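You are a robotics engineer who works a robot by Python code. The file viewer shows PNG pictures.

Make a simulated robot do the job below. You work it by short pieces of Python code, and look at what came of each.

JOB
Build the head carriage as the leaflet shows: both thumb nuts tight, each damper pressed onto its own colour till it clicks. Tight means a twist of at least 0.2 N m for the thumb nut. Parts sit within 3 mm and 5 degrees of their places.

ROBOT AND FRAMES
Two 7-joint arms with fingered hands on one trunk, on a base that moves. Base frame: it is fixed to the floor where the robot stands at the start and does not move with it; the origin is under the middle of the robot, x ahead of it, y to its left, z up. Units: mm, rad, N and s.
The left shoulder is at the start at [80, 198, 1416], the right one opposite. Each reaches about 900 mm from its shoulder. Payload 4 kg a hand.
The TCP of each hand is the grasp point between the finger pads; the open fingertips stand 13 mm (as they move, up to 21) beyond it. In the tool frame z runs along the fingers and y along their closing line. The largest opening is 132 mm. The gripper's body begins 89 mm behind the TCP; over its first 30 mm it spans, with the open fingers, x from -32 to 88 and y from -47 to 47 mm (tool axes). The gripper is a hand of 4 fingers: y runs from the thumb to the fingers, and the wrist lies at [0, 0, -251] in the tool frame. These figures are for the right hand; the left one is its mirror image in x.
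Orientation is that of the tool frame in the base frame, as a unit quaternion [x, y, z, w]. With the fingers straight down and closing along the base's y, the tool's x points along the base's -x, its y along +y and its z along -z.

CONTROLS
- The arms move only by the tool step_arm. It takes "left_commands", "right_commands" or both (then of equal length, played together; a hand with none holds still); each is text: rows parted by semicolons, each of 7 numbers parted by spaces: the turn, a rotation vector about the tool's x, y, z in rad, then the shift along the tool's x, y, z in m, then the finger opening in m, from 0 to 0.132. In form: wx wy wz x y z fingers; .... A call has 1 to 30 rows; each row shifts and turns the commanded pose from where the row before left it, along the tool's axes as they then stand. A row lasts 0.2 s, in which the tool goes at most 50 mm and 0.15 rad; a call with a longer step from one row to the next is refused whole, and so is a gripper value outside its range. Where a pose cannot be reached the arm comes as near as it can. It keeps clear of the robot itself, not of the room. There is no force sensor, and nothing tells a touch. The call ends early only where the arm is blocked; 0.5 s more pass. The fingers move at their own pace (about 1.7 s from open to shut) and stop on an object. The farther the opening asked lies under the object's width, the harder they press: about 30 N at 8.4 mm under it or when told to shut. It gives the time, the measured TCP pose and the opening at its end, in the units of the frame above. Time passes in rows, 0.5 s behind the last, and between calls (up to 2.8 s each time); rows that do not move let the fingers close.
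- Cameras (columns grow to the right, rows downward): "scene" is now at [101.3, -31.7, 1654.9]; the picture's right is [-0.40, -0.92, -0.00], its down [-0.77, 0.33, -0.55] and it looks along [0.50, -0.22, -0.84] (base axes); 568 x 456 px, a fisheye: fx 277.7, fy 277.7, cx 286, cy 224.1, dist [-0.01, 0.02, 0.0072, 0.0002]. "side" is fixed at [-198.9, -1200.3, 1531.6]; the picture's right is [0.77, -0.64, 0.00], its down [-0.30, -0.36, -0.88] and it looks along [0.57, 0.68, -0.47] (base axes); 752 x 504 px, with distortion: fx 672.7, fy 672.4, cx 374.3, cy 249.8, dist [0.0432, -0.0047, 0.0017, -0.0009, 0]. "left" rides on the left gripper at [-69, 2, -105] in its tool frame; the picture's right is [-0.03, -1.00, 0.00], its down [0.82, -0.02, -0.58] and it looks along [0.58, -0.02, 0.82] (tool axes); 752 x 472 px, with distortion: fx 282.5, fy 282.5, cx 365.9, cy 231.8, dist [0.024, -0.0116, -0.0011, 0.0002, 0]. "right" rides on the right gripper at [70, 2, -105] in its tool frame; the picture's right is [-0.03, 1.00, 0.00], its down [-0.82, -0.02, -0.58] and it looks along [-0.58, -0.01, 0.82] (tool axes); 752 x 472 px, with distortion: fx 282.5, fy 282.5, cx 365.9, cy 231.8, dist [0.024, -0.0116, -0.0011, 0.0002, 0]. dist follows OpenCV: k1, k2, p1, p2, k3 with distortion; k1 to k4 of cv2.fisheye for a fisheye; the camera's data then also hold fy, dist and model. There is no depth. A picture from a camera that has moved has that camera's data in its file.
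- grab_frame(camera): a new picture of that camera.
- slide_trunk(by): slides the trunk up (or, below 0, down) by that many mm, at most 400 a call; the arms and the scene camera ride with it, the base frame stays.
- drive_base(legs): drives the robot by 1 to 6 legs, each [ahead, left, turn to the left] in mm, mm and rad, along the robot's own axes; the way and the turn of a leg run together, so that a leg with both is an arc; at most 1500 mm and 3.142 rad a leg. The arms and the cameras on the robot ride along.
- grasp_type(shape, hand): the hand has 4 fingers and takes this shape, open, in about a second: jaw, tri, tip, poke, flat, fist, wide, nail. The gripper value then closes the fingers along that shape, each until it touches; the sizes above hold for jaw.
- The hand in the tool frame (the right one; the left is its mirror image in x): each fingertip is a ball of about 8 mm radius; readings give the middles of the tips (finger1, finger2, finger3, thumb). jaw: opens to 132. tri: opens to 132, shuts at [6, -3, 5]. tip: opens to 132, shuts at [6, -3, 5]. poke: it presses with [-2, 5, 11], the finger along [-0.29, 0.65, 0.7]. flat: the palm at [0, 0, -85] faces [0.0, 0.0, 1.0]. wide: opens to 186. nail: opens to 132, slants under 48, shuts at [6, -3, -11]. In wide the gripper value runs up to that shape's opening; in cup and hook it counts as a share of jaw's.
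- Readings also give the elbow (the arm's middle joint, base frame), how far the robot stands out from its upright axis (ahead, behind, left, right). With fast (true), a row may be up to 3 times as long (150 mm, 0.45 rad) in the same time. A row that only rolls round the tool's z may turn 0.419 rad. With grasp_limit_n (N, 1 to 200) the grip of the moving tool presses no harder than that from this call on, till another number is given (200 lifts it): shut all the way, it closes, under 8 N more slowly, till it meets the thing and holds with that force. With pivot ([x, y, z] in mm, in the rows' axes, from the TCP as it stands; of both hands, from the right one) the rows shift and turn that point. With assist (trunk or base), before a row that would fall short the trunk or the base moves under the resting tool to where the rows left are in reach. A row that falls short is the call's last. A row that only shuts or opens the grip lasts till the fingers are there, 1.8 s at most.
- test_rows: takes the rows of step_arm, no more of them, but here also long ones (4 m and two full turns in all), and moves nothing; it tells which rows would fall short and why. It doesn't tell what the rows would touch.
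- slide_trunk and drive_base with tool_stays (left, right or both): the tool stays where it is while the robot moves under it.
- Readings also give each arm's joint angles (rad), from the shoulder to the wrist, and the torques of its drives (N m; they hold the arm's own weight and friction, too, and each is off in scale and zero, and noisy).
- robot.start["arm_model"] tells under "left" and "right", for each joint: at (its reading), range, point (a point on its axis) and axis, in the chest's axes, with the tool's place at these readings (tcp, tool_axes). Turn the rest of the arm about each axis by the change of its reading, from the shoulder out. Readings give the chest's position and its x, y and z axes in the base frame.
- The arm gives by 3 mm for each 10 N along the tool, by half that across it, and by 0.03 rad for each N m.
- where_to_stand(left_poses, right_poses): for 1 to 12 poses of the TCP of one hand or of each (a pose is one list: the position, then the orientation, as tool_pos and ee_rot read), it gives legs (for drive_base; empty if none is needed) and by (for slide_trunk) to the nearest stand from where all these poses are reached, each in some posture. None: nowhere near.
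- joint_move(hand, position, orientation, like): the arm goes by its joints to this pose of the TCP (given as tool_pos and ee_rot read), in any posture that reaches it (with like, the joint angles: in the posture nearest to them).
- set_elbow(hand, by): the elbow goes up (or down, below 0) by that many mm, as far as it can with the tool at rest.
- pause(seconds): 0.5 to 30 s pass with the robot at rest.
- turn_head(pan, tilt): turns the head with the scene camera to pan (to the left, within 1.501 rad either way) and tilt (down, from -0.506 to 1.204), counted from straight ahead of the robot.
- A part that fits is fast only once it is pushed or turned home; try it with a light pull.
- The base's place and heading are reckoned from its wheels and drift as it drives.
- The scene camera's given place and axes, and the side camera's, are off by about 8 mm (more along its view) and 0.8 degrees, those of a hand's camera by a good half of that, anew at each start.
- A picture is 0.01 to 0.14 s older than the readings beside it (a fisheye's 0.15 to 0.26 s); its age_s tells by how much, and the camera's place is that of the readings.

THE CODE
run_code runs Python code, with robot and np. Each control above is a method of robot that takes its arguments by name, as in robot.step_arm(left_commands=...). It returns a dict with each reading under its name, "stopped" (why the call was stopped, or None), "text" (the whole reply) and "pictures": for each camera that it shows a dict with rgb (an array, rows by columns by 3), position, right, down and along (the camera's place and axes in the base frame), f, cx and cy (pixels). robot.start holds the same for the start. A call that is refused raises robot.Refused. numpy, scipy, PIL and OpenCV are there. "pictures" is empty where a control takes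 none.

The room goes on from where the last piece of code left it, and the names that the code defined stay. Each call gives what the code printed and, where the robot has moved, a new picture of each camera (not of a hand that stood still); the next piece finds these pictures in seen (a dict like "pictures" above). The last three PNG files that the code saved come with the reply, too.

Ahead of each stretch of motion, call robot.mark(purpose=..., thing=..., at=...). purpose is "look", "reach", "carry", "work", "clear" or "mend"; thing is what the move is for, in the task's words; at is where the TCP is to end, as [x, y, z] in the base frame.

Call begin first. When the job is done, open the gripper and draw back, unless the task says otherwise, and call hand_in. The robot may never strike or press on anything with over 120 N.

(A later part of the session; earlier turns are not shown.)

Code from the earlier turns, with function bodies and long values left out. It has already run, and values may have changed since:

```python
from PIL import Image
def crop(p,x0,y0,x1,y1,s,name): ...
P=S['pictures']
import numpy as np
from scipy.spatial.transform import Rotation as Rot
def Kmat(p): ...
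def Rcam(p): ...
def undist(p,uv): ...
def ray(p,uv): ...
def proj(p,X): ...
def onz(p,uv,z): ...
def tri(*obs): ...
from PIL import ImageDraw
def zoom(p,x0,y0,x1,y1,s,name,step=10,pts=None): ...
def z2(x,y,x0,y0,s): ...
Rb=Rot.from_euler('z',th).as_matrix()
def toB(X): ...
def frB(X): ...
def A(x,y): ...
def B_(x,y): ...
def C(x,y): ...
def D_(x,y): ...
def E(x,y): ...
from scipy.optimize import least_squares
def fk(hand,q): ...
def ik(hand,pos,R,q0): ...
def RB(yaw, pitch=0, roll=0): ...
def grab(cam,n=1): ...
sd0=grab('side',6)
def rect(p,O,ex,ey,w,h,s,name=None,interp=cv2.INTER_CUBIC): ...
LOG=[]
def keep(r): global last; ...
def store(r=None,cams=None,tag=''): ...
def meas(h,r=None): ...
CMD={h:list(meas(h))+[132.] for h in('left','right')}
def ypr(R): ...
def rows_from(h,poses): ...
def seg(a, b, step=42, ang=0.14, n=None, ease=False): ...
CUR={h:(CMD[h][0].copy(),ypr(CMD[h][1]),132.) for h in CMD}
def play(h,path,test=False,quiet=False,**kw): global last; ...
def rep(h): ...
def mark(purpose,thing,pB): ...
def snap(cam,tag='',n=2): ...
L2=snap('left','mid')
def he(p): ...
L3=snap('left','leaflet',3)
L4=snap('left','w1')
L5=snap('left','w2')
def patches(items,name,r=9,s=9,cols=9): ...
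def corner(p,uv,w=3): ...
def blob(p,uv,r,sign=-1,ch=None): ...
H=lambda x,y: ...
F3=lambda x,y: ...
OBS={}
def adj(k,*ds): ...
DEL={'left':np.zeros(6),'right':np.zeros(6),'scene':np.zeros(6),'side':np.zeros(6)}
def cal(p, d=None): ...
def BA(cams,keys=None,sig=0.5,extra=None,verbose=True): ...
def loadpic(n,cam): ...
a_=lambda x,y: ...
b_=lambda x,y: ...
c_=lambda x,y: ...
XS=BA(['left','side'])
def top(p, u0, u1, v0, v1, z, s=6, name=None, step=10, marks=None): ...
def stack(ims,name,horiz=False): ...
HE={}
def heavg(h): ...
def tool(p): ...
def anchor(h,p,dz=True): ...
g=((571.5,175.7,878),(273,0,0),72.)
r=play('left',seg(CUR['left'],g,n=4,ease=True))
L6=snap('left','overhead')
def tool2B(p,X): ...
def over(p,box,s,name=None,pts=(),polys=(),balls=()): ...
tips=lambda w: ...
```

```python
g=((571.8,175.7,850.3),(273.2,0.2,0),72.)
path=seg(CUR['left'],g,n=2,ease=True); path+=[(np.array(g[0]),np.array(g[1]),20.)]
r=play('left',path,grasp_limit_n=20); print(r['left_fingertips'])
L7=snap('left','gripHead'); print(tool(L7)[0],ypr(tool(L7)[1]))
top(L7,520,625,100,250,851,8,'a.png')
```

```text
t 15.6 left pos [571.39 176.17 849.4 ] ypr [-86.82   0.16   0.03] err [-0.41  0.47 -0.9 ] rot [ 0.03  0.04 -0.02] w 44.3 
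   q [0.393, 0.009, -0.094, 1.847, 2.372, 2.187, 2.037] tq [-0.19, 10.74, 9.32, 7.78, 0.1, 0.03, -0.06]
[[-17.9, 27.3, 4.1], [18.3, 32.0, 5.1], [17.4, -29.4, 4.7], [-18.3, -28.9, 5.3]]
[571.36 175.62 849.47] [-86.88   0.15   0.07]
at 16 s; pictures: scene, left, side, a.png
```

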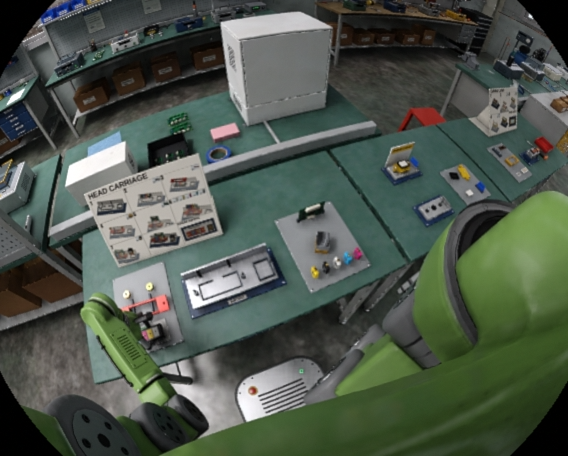

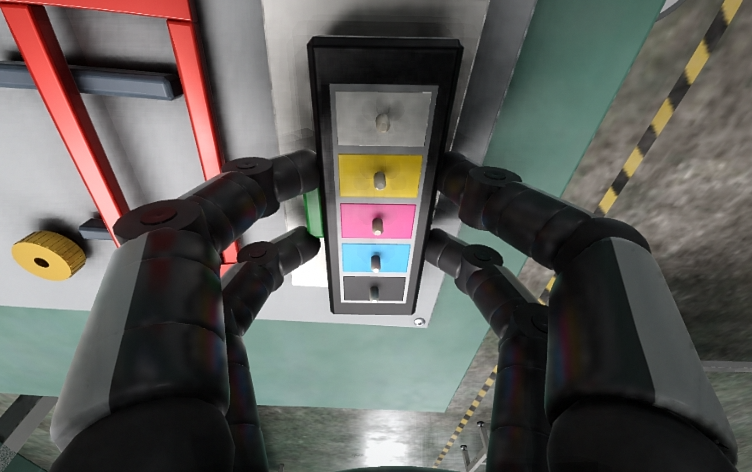

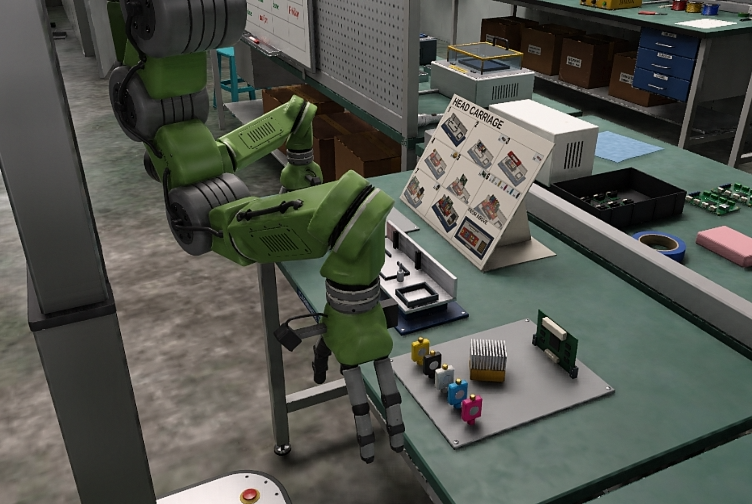

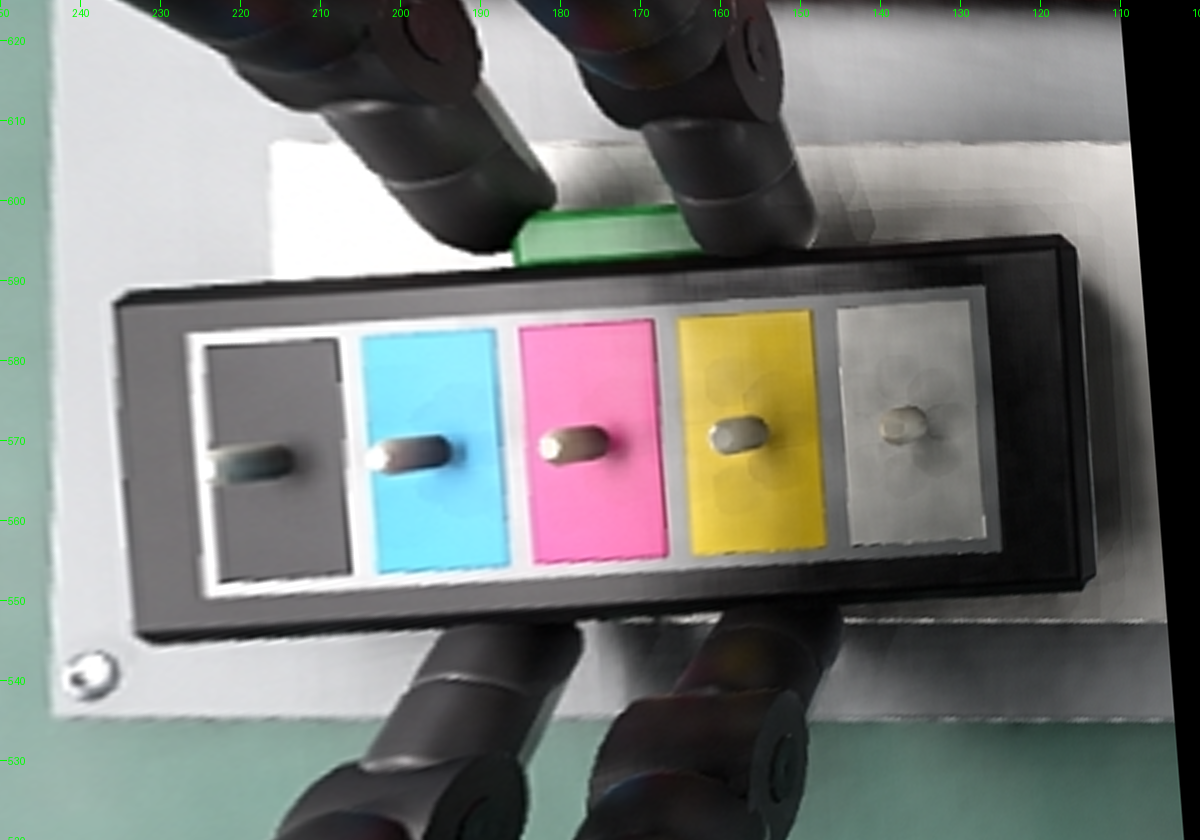

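```python
def flow(h,wps,step=42,ang=0.135,rad=30,slow=(0.5,0.4)):
    # rounded polyline through wps [(pos,(yaw,pitch,roll),grip)], gentle at both ends
    W=[CUR[h]]+list(wps); V=[np.r_[np.array(w[0],float),np.array(w[1],float)] for w in W]; G=[w[2] for w in W]
    pts=[V[0]]; gs=[G[1]]
    for i in range(1,len(V)):
        if i<len(V)-1:
            la,lb=np.linalg.norm((V[i]-V[i-1])[:3]),np.linalg.norm((V[i+1]-V[i])[:3])
            a=V[i]+(V[i-1]-V[i])*min(.5,rad/max(la,1e-6)); b=V[i]+(V[i+1]-V[i])*min(.5,rad/max(lb,1e-6))
            s0=pts[-1]
            for t in np.linspace(0,1,41)[1:]: pts.append(s0+(a-s0)*t); gs.append(G[i])
            for t in np.linspace(0,1,21)[1:]: pts.append((1-t)**2*a+2*t*(1-t)*V[i]+t*t*b); gs.append(G[i] if t<.5 else G[i+1])
        else:
            s0=pts[-1]
            for t in np.linspace(0,1,41)[1:]: pts.append(s0+(V[i]-s0)*t); gs.append(G[i])
    pts=np.array(pts); d=np.diff(pts,axis=0)
    c=np.r_[0,np.cumsum(np.maximum(np.linalg.norm(d[:,:3],axis=1)/step,np.radians(np.linalg.norm(d[:,3:],axis=1))/ang)+1e-9)]
    n=1
    while True:
        w=np.ones(n); w[0]=min(w[0],slow[0]); w[-1]=min(w[-1],slow[1])
        if n>3: w[-2]=min(1,slow[1]+.4)
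        if w.sum()>=c[-1]: break
        n+=1
    cs=np.cumsum(w)/w.sum()*c[-1]; out=[]
    for s in cs:
        v=np.array([np.interp(s,c,pts[:,k]) for k in range(6)]); out.append((v[:3],v[3:],gs[min(len(gs)-1,np.searchsorted(c,s-1e-9))]))
    return out
mark('carry','print head',(643.8,-108.6,877))
p0=CUR['left'][0]
path=flow('left',[((p0[0],p0[1],935),(273.2,0,0),20.),((643.8,-108.6,935),(269.5,0,0),20.),((643.8,-108.6,895),(269.5,0,0),20.)],rad=35)
print(len(path)); play('left',path,test=True)
r=play('left',path); print(r['left_fingertips'])
L8=snap('left','headOver'); t8,R8=tool(L8); print(t8,ypr(R8))
stack([top(L8,595,690,-200,-15,t8[2]+1.5,7),top(L8,595,690,-200,-15,862.5,7)],'a.png')
```

```text
11
every row is in reach
left fingertips at the last pose, as now bent (base frame): [[614.0, -295.0, 891.0], [629.0, -262.0, 890.0], [570.0, -245.0, 890.0], [560.0, -280.0, 890.0]]
t 18.4 left pos [ 642.79 -107.1   897.8 ] ypr [-90.49  -0.5    0.1 ] err [-1.01  1.5   2.8 ] rot [0.1  0.5  0.01] w 43.9 
   q [-0.396, 0.265, -0.101, 1.693, 2.251, 2.372, 2.641] tq [0.21, 15.14, 11.14, 8.04, 0.19, 0.04, -0.05]
[[-17.9, 27.3, 4.1], [18.3, 32.0, 5.1], [17.4, -29.4, 4.7], [-18.3, -28.9, 5.3]]
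[ 642.83 -106.83  896.99] [-90.39  -0.43   0.23]
at 18 s; pictures: scene, left, side, a.png
```

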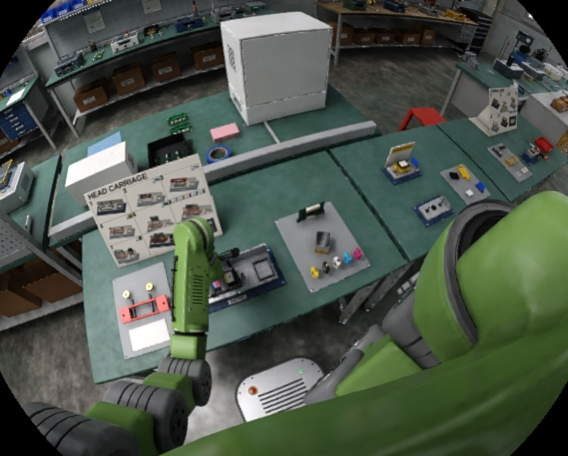

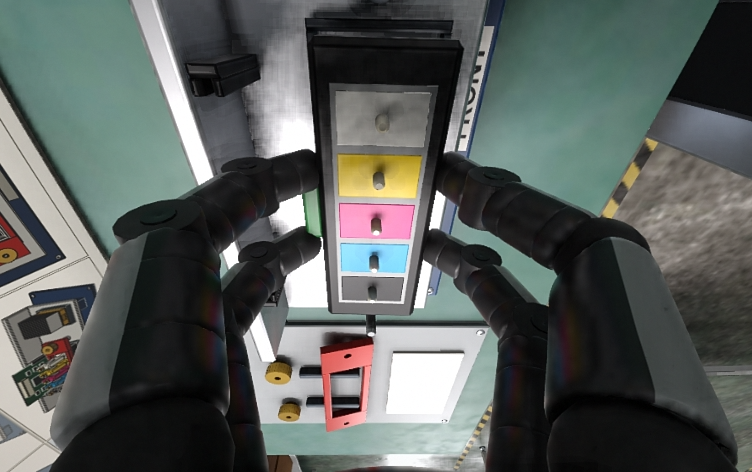

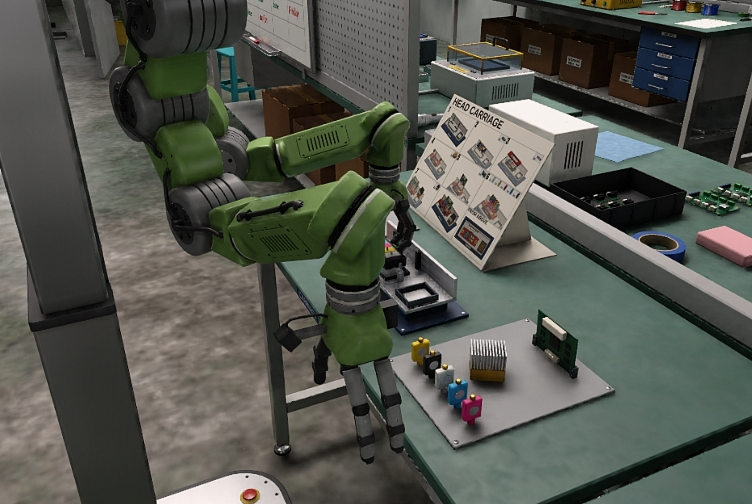

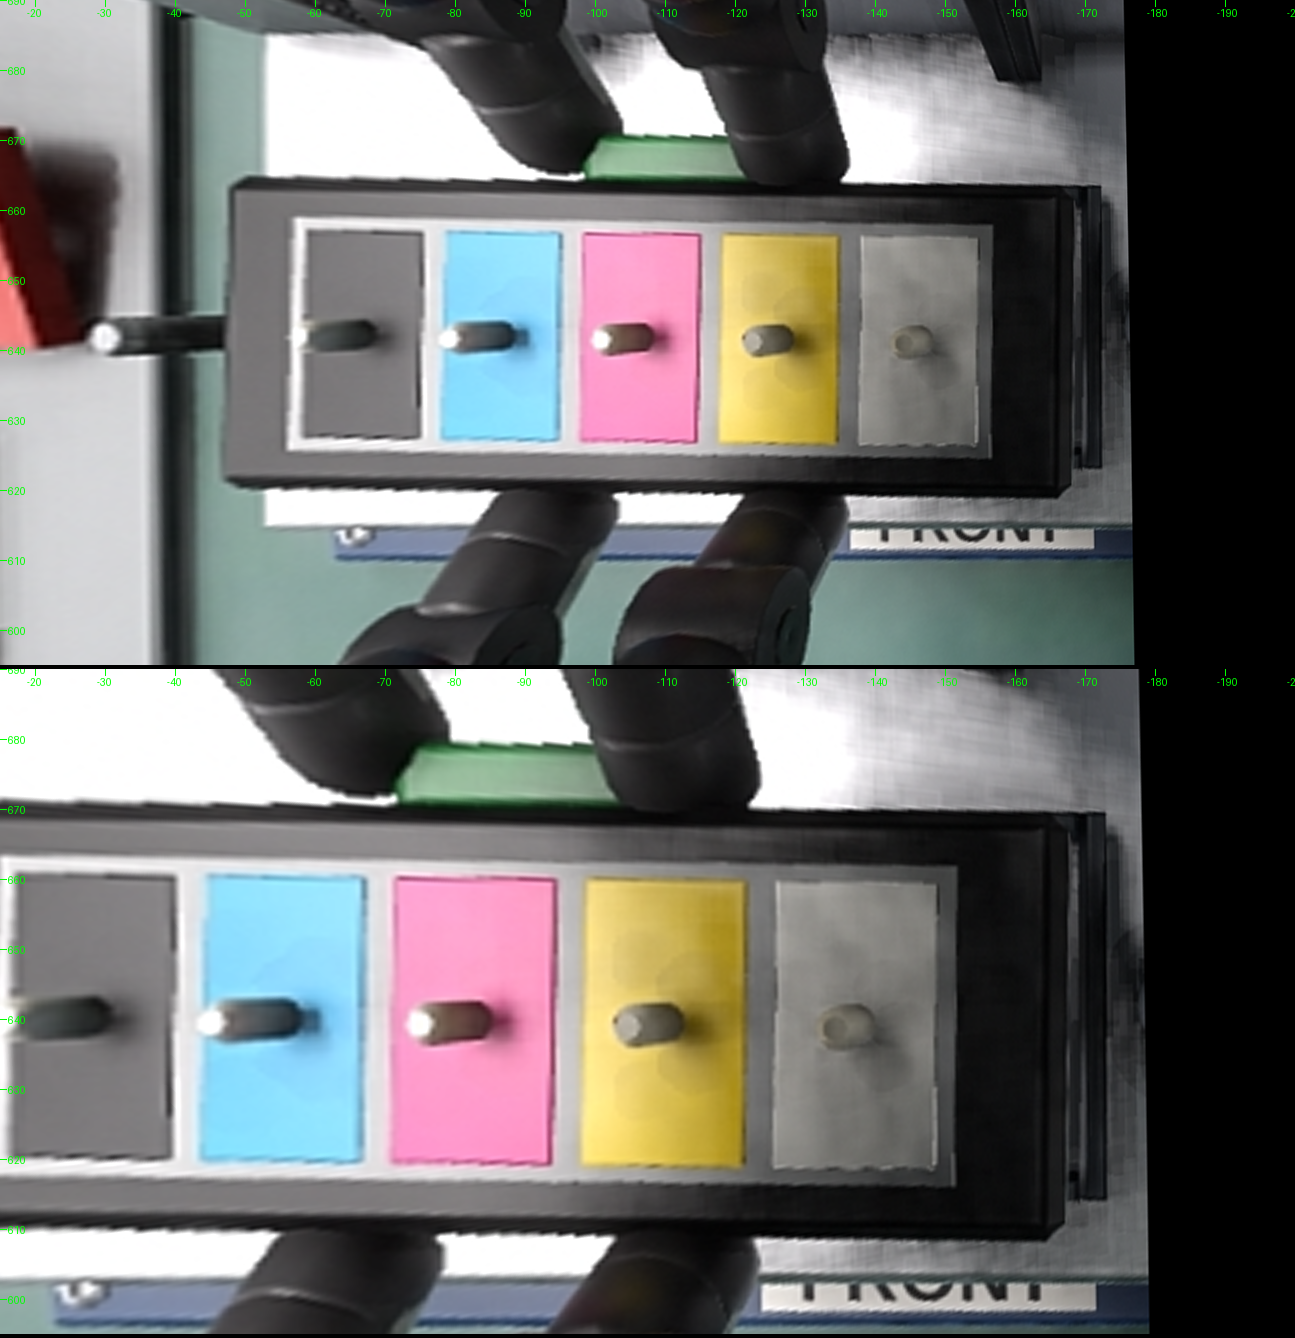

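```python
ks=['studL','frFR','blueFL','matLFR','matLFL','nutR','nutL','holeR','holeL','lblR','lblL','matLBL']
items=[(k,L8,proj(cal(L8),XS[k])[0]) for k in ks]
XS['frBR']=np.array([670,-175,862.3]); items+=[('frBR',L8,proj(cal(L8),XS['frBR'])[0]),('frBR',L2,proj(cal(L2),XS['frBR'])[0])]
for k in('holeL','matLFL','nutL','nutR','padW_b','padK_b','padK_f'): items.append((k,L6,proj(cal(L6),XS[k])[0]))
for k in('matLFL','nutL'): items.append((k,L7,proj(cal(L7),XS[k])[0]))
patches(items,'a.png')
```

```text
at 18 s; pictures: a.png
```

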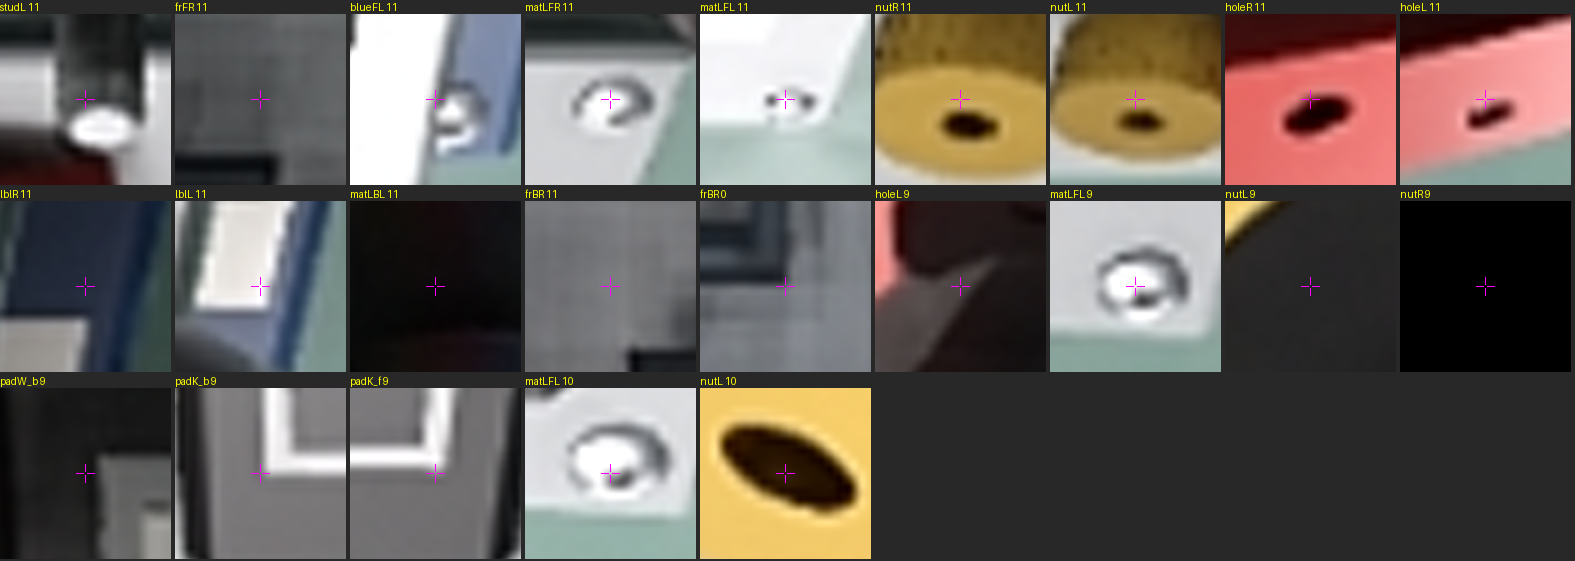

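```python
def take(items,picks,cols=9,r=9,s=9):
    W=(2*r+1)*s
    for i,xy in picks.items():
        k,p,uv=items[i]; cx,cy=(i%cols)*(W+4)+(W-1)/2,(i//cols)*(W+16)+14+(W-1)/2
        OBS.setdefault(k,[]); OBS[k]=[o for o in OBS[k] if o[0] is not p]+[(p,(uv[0]+(xy[0]-cx)/s,uv[1]+(xy[1]-cy)/s))]
take(items,{0:(102,128),1:(278,155),3:(613,103),4:(790,104),5:(969,126),6:(1142,122),7:(1317,115),8:(1490,114),9:(88,319),10:(268,309),12:(626,348),13:(790,283),15:(1142,284),18:(98,455),19:(266,475),20:(446,467),21:(619,464),22:(789,468)})
XS=BA(['left','side'])
```

```text
left [-3.23  2.    8.73  0.9  -2.37  0.74] +- [0.22 0.52 0.58 1.21 0.96 0.73]
side [-4.51 -0.6   7.14  1.03 -1.24  7.44] +- [3.5  4.07 5.9  2.68 2.34 3.39]
rms 0.3370831800135422 [('nutR', 4, [1.2, 0.5]), ('padW_b', 6, [0.7, -0.8]), ('nutL', 11, [-0.1, -1.2]), ('frFR', 8, [-1.9, 0.3])]
   matLBR [813.46  68.72 826.93] [0.83 0.36 1.63]
   matLBL [813.17 270.89 826.09] [1.04 1.96 2.08]
   matLFL [531.01 272.48 825.66] [0.38 0.96 1.14]
   holeL [666.26 244.71 839.33] [0.42 0.79 1.12]
   nutR [735.64 129.73 840.75] [0.47 0.27 0.93]
   clFL [642.19 257.43 832.92] [0.47 1.62 2.08]
   padW_b [589.17 126.13 852.43] [0.17 0.26 1.21]
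   padK_b [583.78 225.96 852.26] [0.25 1.07 1.49]
   padK_f [550.28 225.42 850.9 ] [0.53 1.32 1.76]
   faBL [852.64 -34.89 844.96] [1.16 0.47 1.64]
   faTL [879.89 -36.48 890.57] [1.2  0.44 1.26]
   faNut [862.95 -52.82 864.07] [1.18 0.56 1.48]
   c8L [870.99  96.35 857.36] [2.01 0.67 2.34]
   blueBL [718.99   8.3  830.31] [0.47 0.24 1.48]
   studL [642.46 -29.64 897.86] [0.16 0.25 0.84]
   studR [ 642.65 -185.85  895.84] [0.23 0.3  1.06]
   frFL [615.51 -41.13 864.  ] [0.25 0.28 1.01]
   frFR [ 615.31 -173.1   864.25] [0.24 0.24 1.21]
   frFLi [619.28 -46.39 857.57] [0.23 0.29 1.03]
   frFRi [ 618.61 -169.94  857.22] [0.31 0.35 1.29]
   pkFRi [ 613.95 -276.46  856.82] [0.4  0.91 1.74]
   lblL [ 586.43 -112.11  829.16] [0.31 0.29 1.14]
   lblR [ 585.96 -171.98  827.24] [0.39 0.25 1.35]
   blueFL [590.88  10.1  826.8 ] [0.45 1.33 1.92]
   blueFR [ 590.55 -299.96  826.9 ] [0.46 0.76 1.6 ]
   blueBR [ 719.19 -298.24  826.6 ] [0.66 1.28 1.46]
   matRFL [ 530.77 -369.19  824.2 ] [0.9  1.47 1.42]
   matRBL [ 814.24 -368.81  824.14] [0.91 1.59 1.55]
   nutL [737.03 222.39 839.72] [0.65 0.52 0.92]
   holeR [661.43  89.31 840.14] [0.3  0.39 0.96]
   matLFR [531.22  69.67 826.62] [0.67 1.37 1.38]
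   frBR [ 670.1  -172.79  864.32] [0.24 0.22 1.21]
at 18 s; pictures: none, as the robot has not moved
```

```python
def rel(h,d=(0,0,0),e=(0,0,0),g=None,frm=None):
    c=frm or CUR[h]; return (np.array(c[0],float)+d,np.array(c[1],float)+e,c[2] if g is None else g)
tg=rel('left',(0,0,-20.3),(0.6,0.3,-0.1))
r=play('left',seg(CUR['left'],tg,n=4,ease=True)); print(r['left_fingertips'])
L9=snap('left','headIn'); t9,R9=tool(L9); print(t9,ypr(R9))
stack([top(L9,595,690,-200,-15,t9[2]+2.2,7)],'a.png')
zoom(snap('side'),340,215,470,320,8,'b.png')
```

```text
t 19.5 left pos [ 641.54 -108.26  879.4 ] ypr [-89.68   0.07   0.09] err [-2.26  0.34  4.7 ] rot [0.19 0.23 0.22] w 44.0 
   q [-0.398, 0.267, -0.124, 1.658, 2.327, 2.258, 2.73] tq [-0.79, 13.76, 8.85, 5.77, 0.16, -0.21, -0.12]
[[-17.9, 27.3, 4.1], [18.3, 30.9, 4.3], [17.5, -28.3, 4.6], [-18.3, -28.9, 5.3]]
[ 641.99 -110.31  878.61] [-89.81   0.14   0.09]
at 20 s; pictures: scene, left, side, a.png, b.png
```

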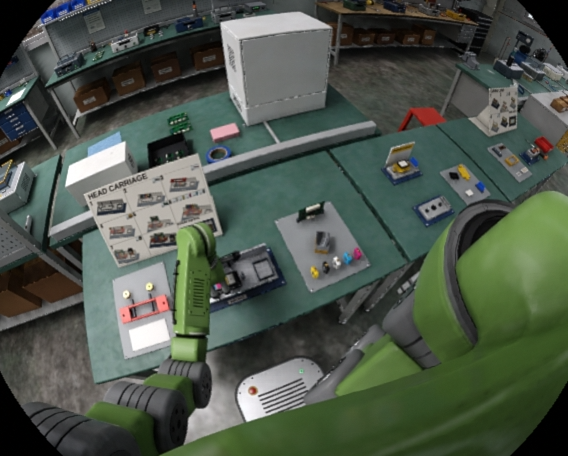

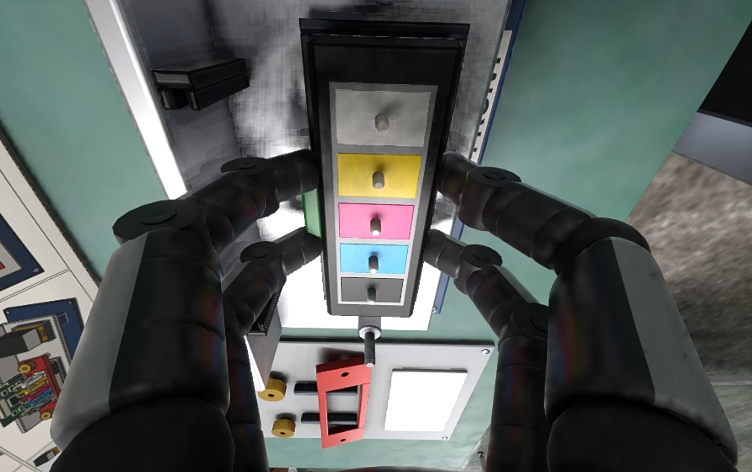

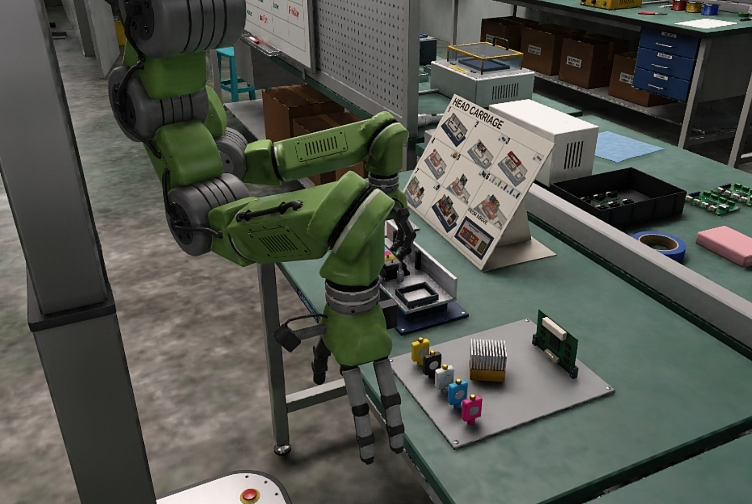

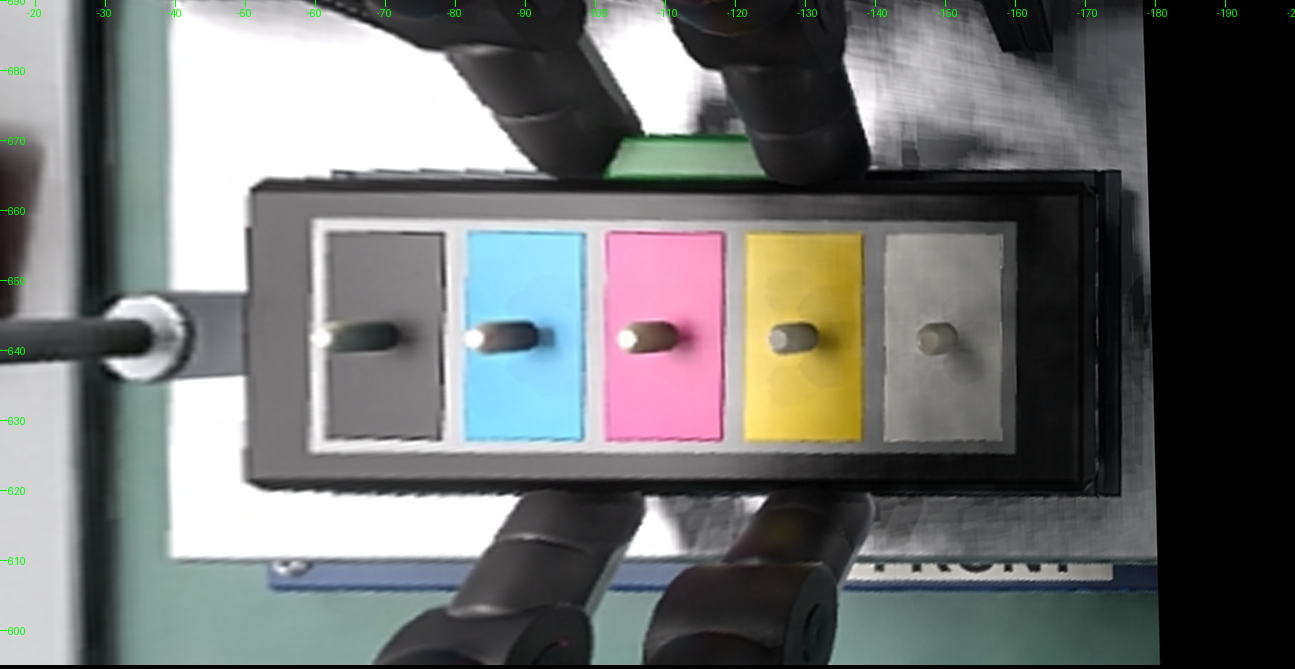

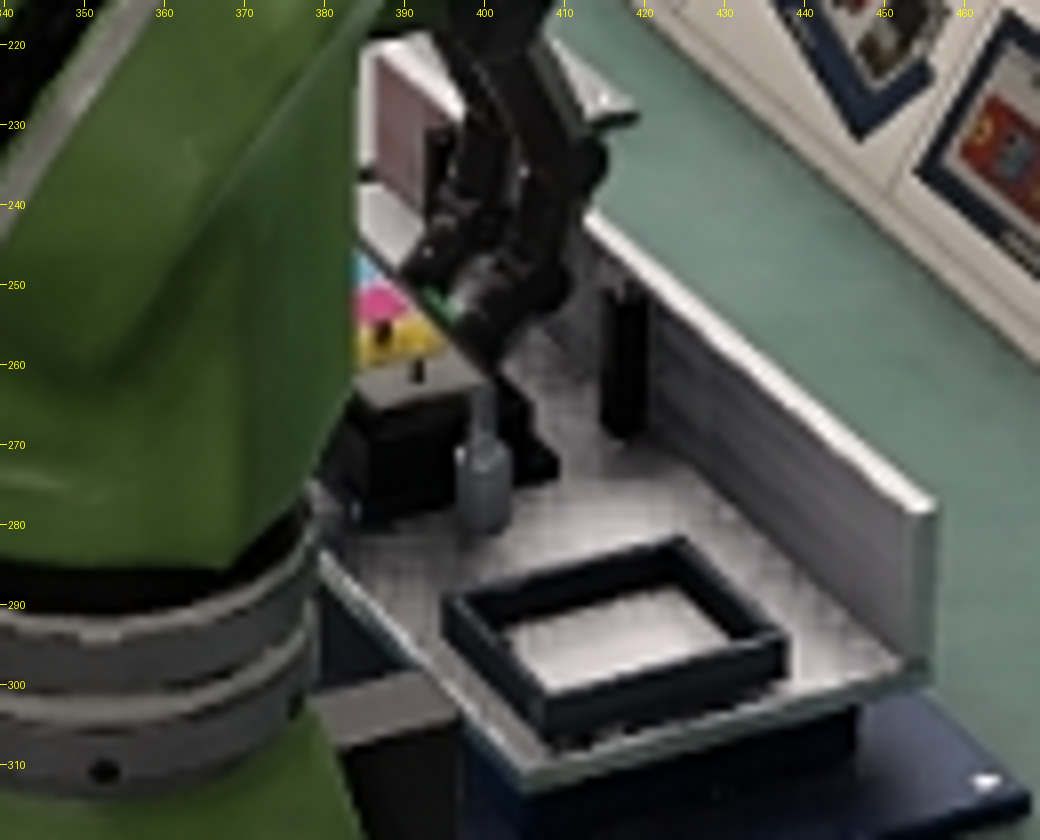

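```python
stack([top(L5,625,715,70,270,839.5,6),top(L4,625,715,70,270,839.5,6)],'a.png')
zoom(sd0,315,195,385,245,14,'b.png')
```

```text
at 20 s; pictures: a.png, b.png
```

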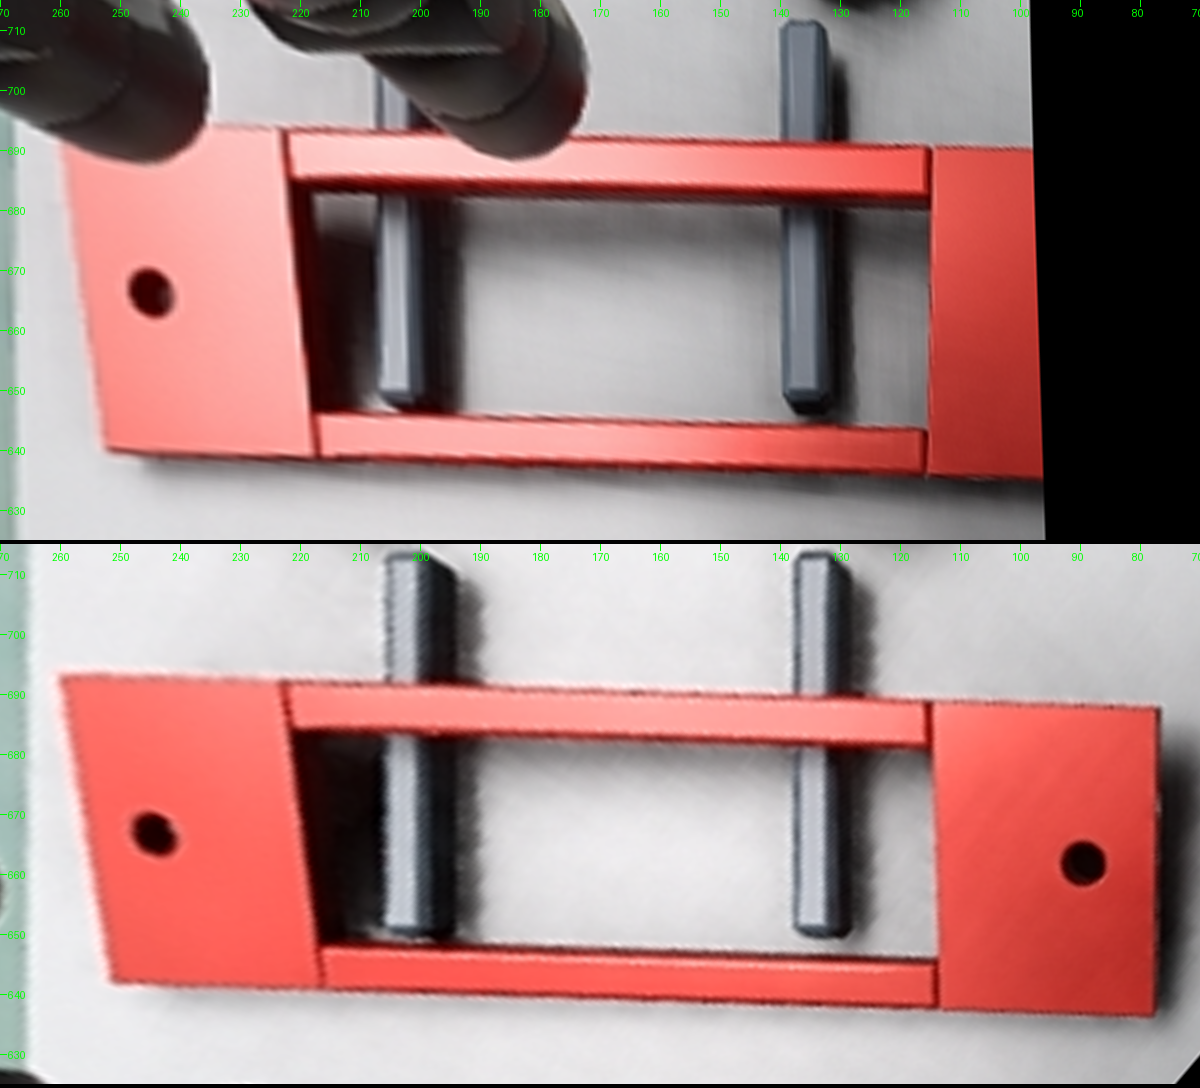

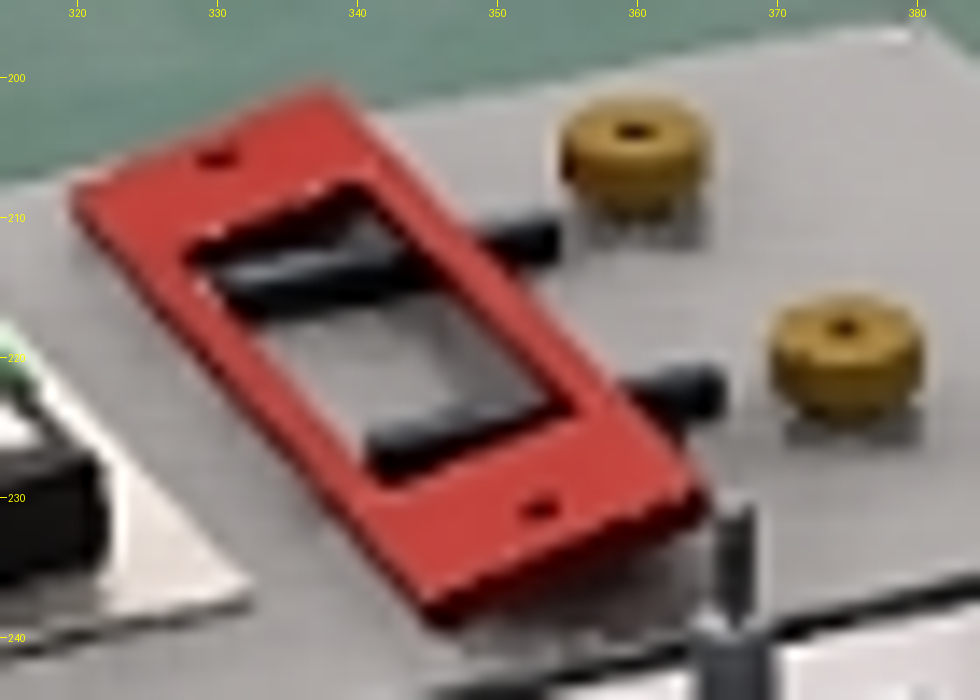

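```python
def intool(p,uv,axis,val):
    o,d=ray(cal(p),uv); t,R=tool(p); o=R.T@(o-t); d=R.T@d; return o+d*(val-o[axis])/d[axis]
for p,uvs in((L7,[(252,164),(155,215),(495,174)]),(L6,[(203,166),(112,228)]),(L5,[(150,169),(111,226)])):
    print([intool(p,uv,0,-27) for uv in uvs])
zoom(L8,300,330,400,440,9,'a.png')
zoom(L4,350,10,545,250,5,'b.png')
```

```text
[array([-27.  ,  40.9 , -11.91]), array([-27.  ,  52.54, -43.46]), array([-27.  , -36.24, -15.53])]
[array([-27.  ,  55.14, -14.6 ]), array([-27.  ,  58.22, -48.95])]
[array([-27.  ,  69.28, -17.97]), array([-27.  ,  58.96, -48.22])]
at 20 s; pictures: a.png, b.png
```

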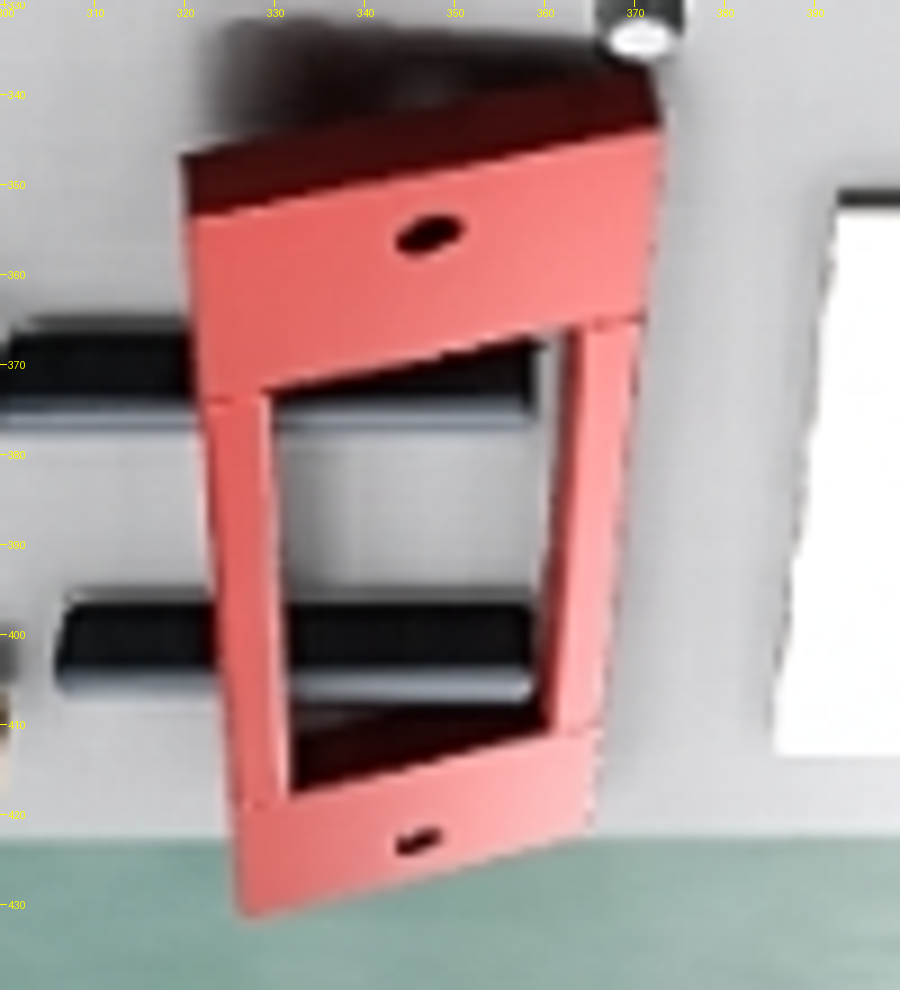

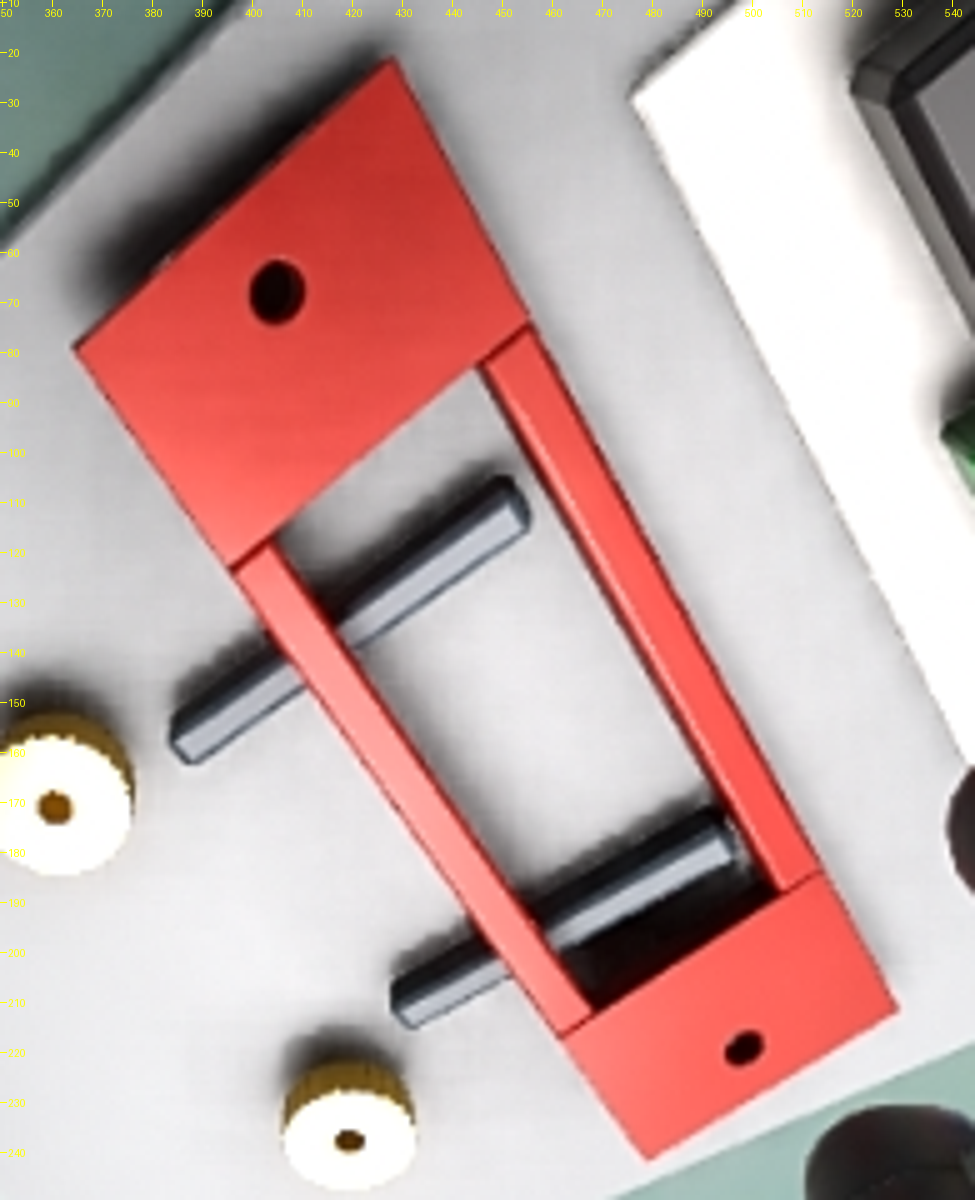

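```python
def base_cam(p):
    # nominal camera pose in the bench frame: mean of the picture's pose and the one from the arm's reading
    pos=toB(p['position']); R=Rb.T@Rcam(p)
    if p['cam'] in HE and 'r' in p and p.get('usereading',True):
        t,Rt=meas(p['cam'],p['r']); ht,hR=HE[p['cam']]
        pos=(pos+t+Rt@ht)/2; R=R@Rot.from_rotvec(Rot.from_matrix(R.T@Rt@hR).as_rotvec()/2).as_matrix()
    return pos,R
def cal(p,d=None,dv=None):
    d=DEL[p['cam']] if d is None else d; dv=p.get('dv',np.zeros(6)) if dv is None else dv
    if 'bc' not in p: p['bc']=base_cam(p)
    pos,R=p['bc']; d=d+dv
    q=dict(p); q['position']=pos+R@d[:3]; R=R@Rot.from_rotvec(d[3:]/1000).as_matrix()
    q['right'],q['down'],q['along']=R.T; return q
def tool(p):
    c=cal(p,np.zeros(6)); t,R=HE[p['cam']]; Rt=Rcam(c)@R.T; return c['position']-Rt@t,Rt
def BA(cams,keys=None,sig=0.4,extra=None,show=None):
    keys=keys or [k for k in OBS if len(OBS[k])>1]
    X0=np.array([tri(*[(cal(p),uv) for p,uv in OBS[k]])[0] for k in keys]); nc=len(cams)
    views={}
    for i,k in enumerate(keys):
        for p,uv in OBS[k]: views.setdefault(id(p),(p,[],[])); views[id(p)][1].append(i); views[id(p)][2].append(uv)
    vs=list(views.values()); nv=len(vs); o=6*(nc+nv)
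    def vres(j,D,dv,X):
        p,ii,uv=vs[j]; return ((proj(cal(p,D[p['cam']],dv),X[ii])-np.array(uv))/sig).ravel()
    def un(x):
        D=dict(DEL); D.update({c:x[6*i:6*i+6] for i,c in enumerate(cams)}); return D,x[6*nc:o].reshape(-1,6),x[o:].reshape(-1,3)
    def f(x):
        D,DV,X=un(x); res=[vres(j,D,DV[j],X) for j in range(nv)]
        for c in cams: res.append(D[c]/(np.array([3,3,5,6,6,6]) if c in('left','right') else np.array([8,8,12,12,12,12])))
        res.append((DV/np.array([.55,.55,.55,1.6,1.6,1.6])).ravel())
        if extra: res.append(np.array(extra(dict(zip(keys,X))),float))
        return np.concatenate(res)
    x=np.r_[np.concatenate([DEL[c] for c in cams]),np.concatenate([v[0].get('dv',np.zeros(6)) for v in vs]),X0.ravel()]
    off=np.r_[0,np.cumsum([2*len(v[1]) for v in vs])]
    def jac(x):
        D,DV,X=un(x); f0=f(x); J=np.zeros((len(f0),len(x))); e=1e-3
        for j,(p,ii,uv) in enumerate(vs):
            r0=f0[off[j]:off[j+1]]
            for k in range(6):
                dv=DV[j].copy(); dv[k]+=e; col=(vres(j,D,dv,X)-r0)/e; J[off[j]:off[j+1],6*(nc+j)+k]=col
                if p['cam'] in cams: J[off[j]:off[j+1],6*cams.index(p['cam'])+k]=col
            for k in range(3):
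                X2=X.copy(); X2[:,k]+=e; col=((vres(j,D,DV[j],X2)-r0)/e).reshape(-1,2)
                for m,i in enumerate(ii): J[off[j]+2*m:off[j]+2*m+2,o+3*i+k]=col[m]
        a=off[-1]; pr=np.concatenate([(np.array([3,3,5,6,6,6]) if c in('left','right') else np.array([8,8,12,12,12,12])) for c in cams]+[np.array([.55,.55,.55,1.6,1.6,1.6])]*nv)
        J[a:a+o,:o]=np.diag(1/pr)
        if extra:
            for k in range(X.size):
                X2=X.copy().ravel(); X2[k]+=e; J[a+o:,o+k]=(np.array(extra(dict(zip(keys,X2.reshape(-1,3)))),float)-f0[a+o:])/e
        return J
    r=least_squares(f,x,jac=jac,loss='soft_l1',f_scale=2.5,max_nfev=30)
    sd_=np.sqrt(np.diag(np.linalg.inv(r.jac.T@r.jac))); D,DV,X=un(r.x)
    for i,c in enumerate(cams): DEL[c]=D[c].copy(); print(c,DEL[c],'+-',sd_[6*i:6*i+6])
    bad=[]
    for j,(p,ii,uv) in enumerate(vs):
        p['dv']=DV[j].copy(); e=r.fun[off[j]:off[j+1]].reshape(-1,2)*sig
        bad+=[(keys[i],p.get('id'),np.round(ee,1).tolist()) for i,ee in zip(ii,e) if np.linalg.norm(ee)>1]
    print('rms',round(float(np.sqrt(np.mean(r.fun[:off[-1]]**2))*sig),2),'view rms',np.sqrt((DV**2).mean(0)),bad)
    Xs=dict(zip(keys,X.copy()))
    for i,k in enumerate(keys):
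        if show is None or any(k.startswith(s) for s in show): print('  ',k,Xs[k],sd_[o+3*i:o+3*i+3])
    return Xs
heavg('left')
q4=lambda x,y:z2(x,y,350,10,5); q8=lambda x,y:z2(x,y,300,330,9)
OBS['clFR']=[(L4,q4(393,57)),(L8,q8(663,128))]
OBS['clBR']=[(L4,q4(74,347)),(L8,q8(189,217))]
OBS['clBL']=[(L4,q4(649,1162)),(L8,q8(243,921))]
OBS['clFL'].append((L8,q8(595,825)))
def EX(X): return [(X['studL'][2]-X['studR'][2])/.2,(X['frFL'][2]-X['frFR'][2])/.3,(X['frBR'][2]-X['frFR'][2])/.3,(X['frFLi'][2]-X['frFRi'][2])/.3]+[(X[k][2]-X['matLBR'][2])/.3 for k in('matLBL','matLFL','matLFR','matRFL','matRBL')]+[(X[k][2]-X['blueBL'][2])/.3 for k in('blueFL','blueFR','blueBR')]
XS.update(BA(['left','side'],extra=EX,show=['cl','hole','stud','fr','matLFL','nut','blueBL']))
o,d=ray(cal(L8),q8(180,156)); s=(XS['clBR'][1]-o[1])/d[1]; print('BR bottom',o+s*d)
for uv in [(1*1.,0)]: pass
print('bar',tri((cal(L4),q4(180,745)),(cal(L5),H(286,165))),tri((cal(L4),q4(405,1010)),(cal(L8),q8(58,685))))
```

```text
left 9 [ -70.08    2.02 -104.81] [1.   0.95 0.73]
left [-2.79  0.38  9.52 -2.56 -0.98  0.09] +- [0.38 1.21 1.51 1.52 1.79 1.87]
side [-4.1  -2.61  4.56 -1.29 -1.64  5.35] +- [3.61 3.33 5.46 2.59 2.85 2.99]
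rms 0.17 view rms [0.28 0.32 0.27 0.53 0.21 0.84] []
   matLFL [529.93 272.58 824.06] [0.78 1.09 2.12]
   holeL [665.53 245.42 837.13] [0.72 1.   2.15]
   nutR [735.46 129.7  838.49] [0.61 0.53 2.04]
   clFL [641.01 258.15 830.6 ] [0.72 1.13 2.21]
   blueBL [719.38   8.17 825.77] [0.48 0.38 2.09]
   studL [642.19 -29.75 895.36] [0.34 0.36 1.96]
   studR [ 642.39 -185.99  895.29] [0.46 0.52 1.97]
   frFL [615.17 -41.48 861.94] [0.4  0.4  2.04]
   frFR [ 614.91 -174.48  861.9 ] [0.47 0.51 2.04]
   frFLi [618.94 -46.83 855.81] [0.41 0.4  2.06]
   frFRi [ 618.29 -170.34  855.85] [0.49 0.54 2.06]
   nutL [736.55 222.34 838.62] [0.81 0.84 2.09]
   holeR [660.92  89.67 837.51] [0.46 0.49 2.04]
   frBR [ 669.93 -174.26  861.86] [0.46 0.5  2.04]
   clFR [635.54  78.49 831.76] [0.45 0.46 2.04]
   clBR [685.4   76.68 843.25] [0.47 0.46 2.03]
   clBL [690.65 255.96 843.22] [0.81 1.34 2.22]
BR bottom [687.21  76.68 836.31]
bar (array([713.54, 135.84, 832.5 ]), [0.6, 0.6]) (array([712.93, 204.24, 833.55]), [0.9, 0.9])
at 20 s; pictures: none, as the robot has not moved
```

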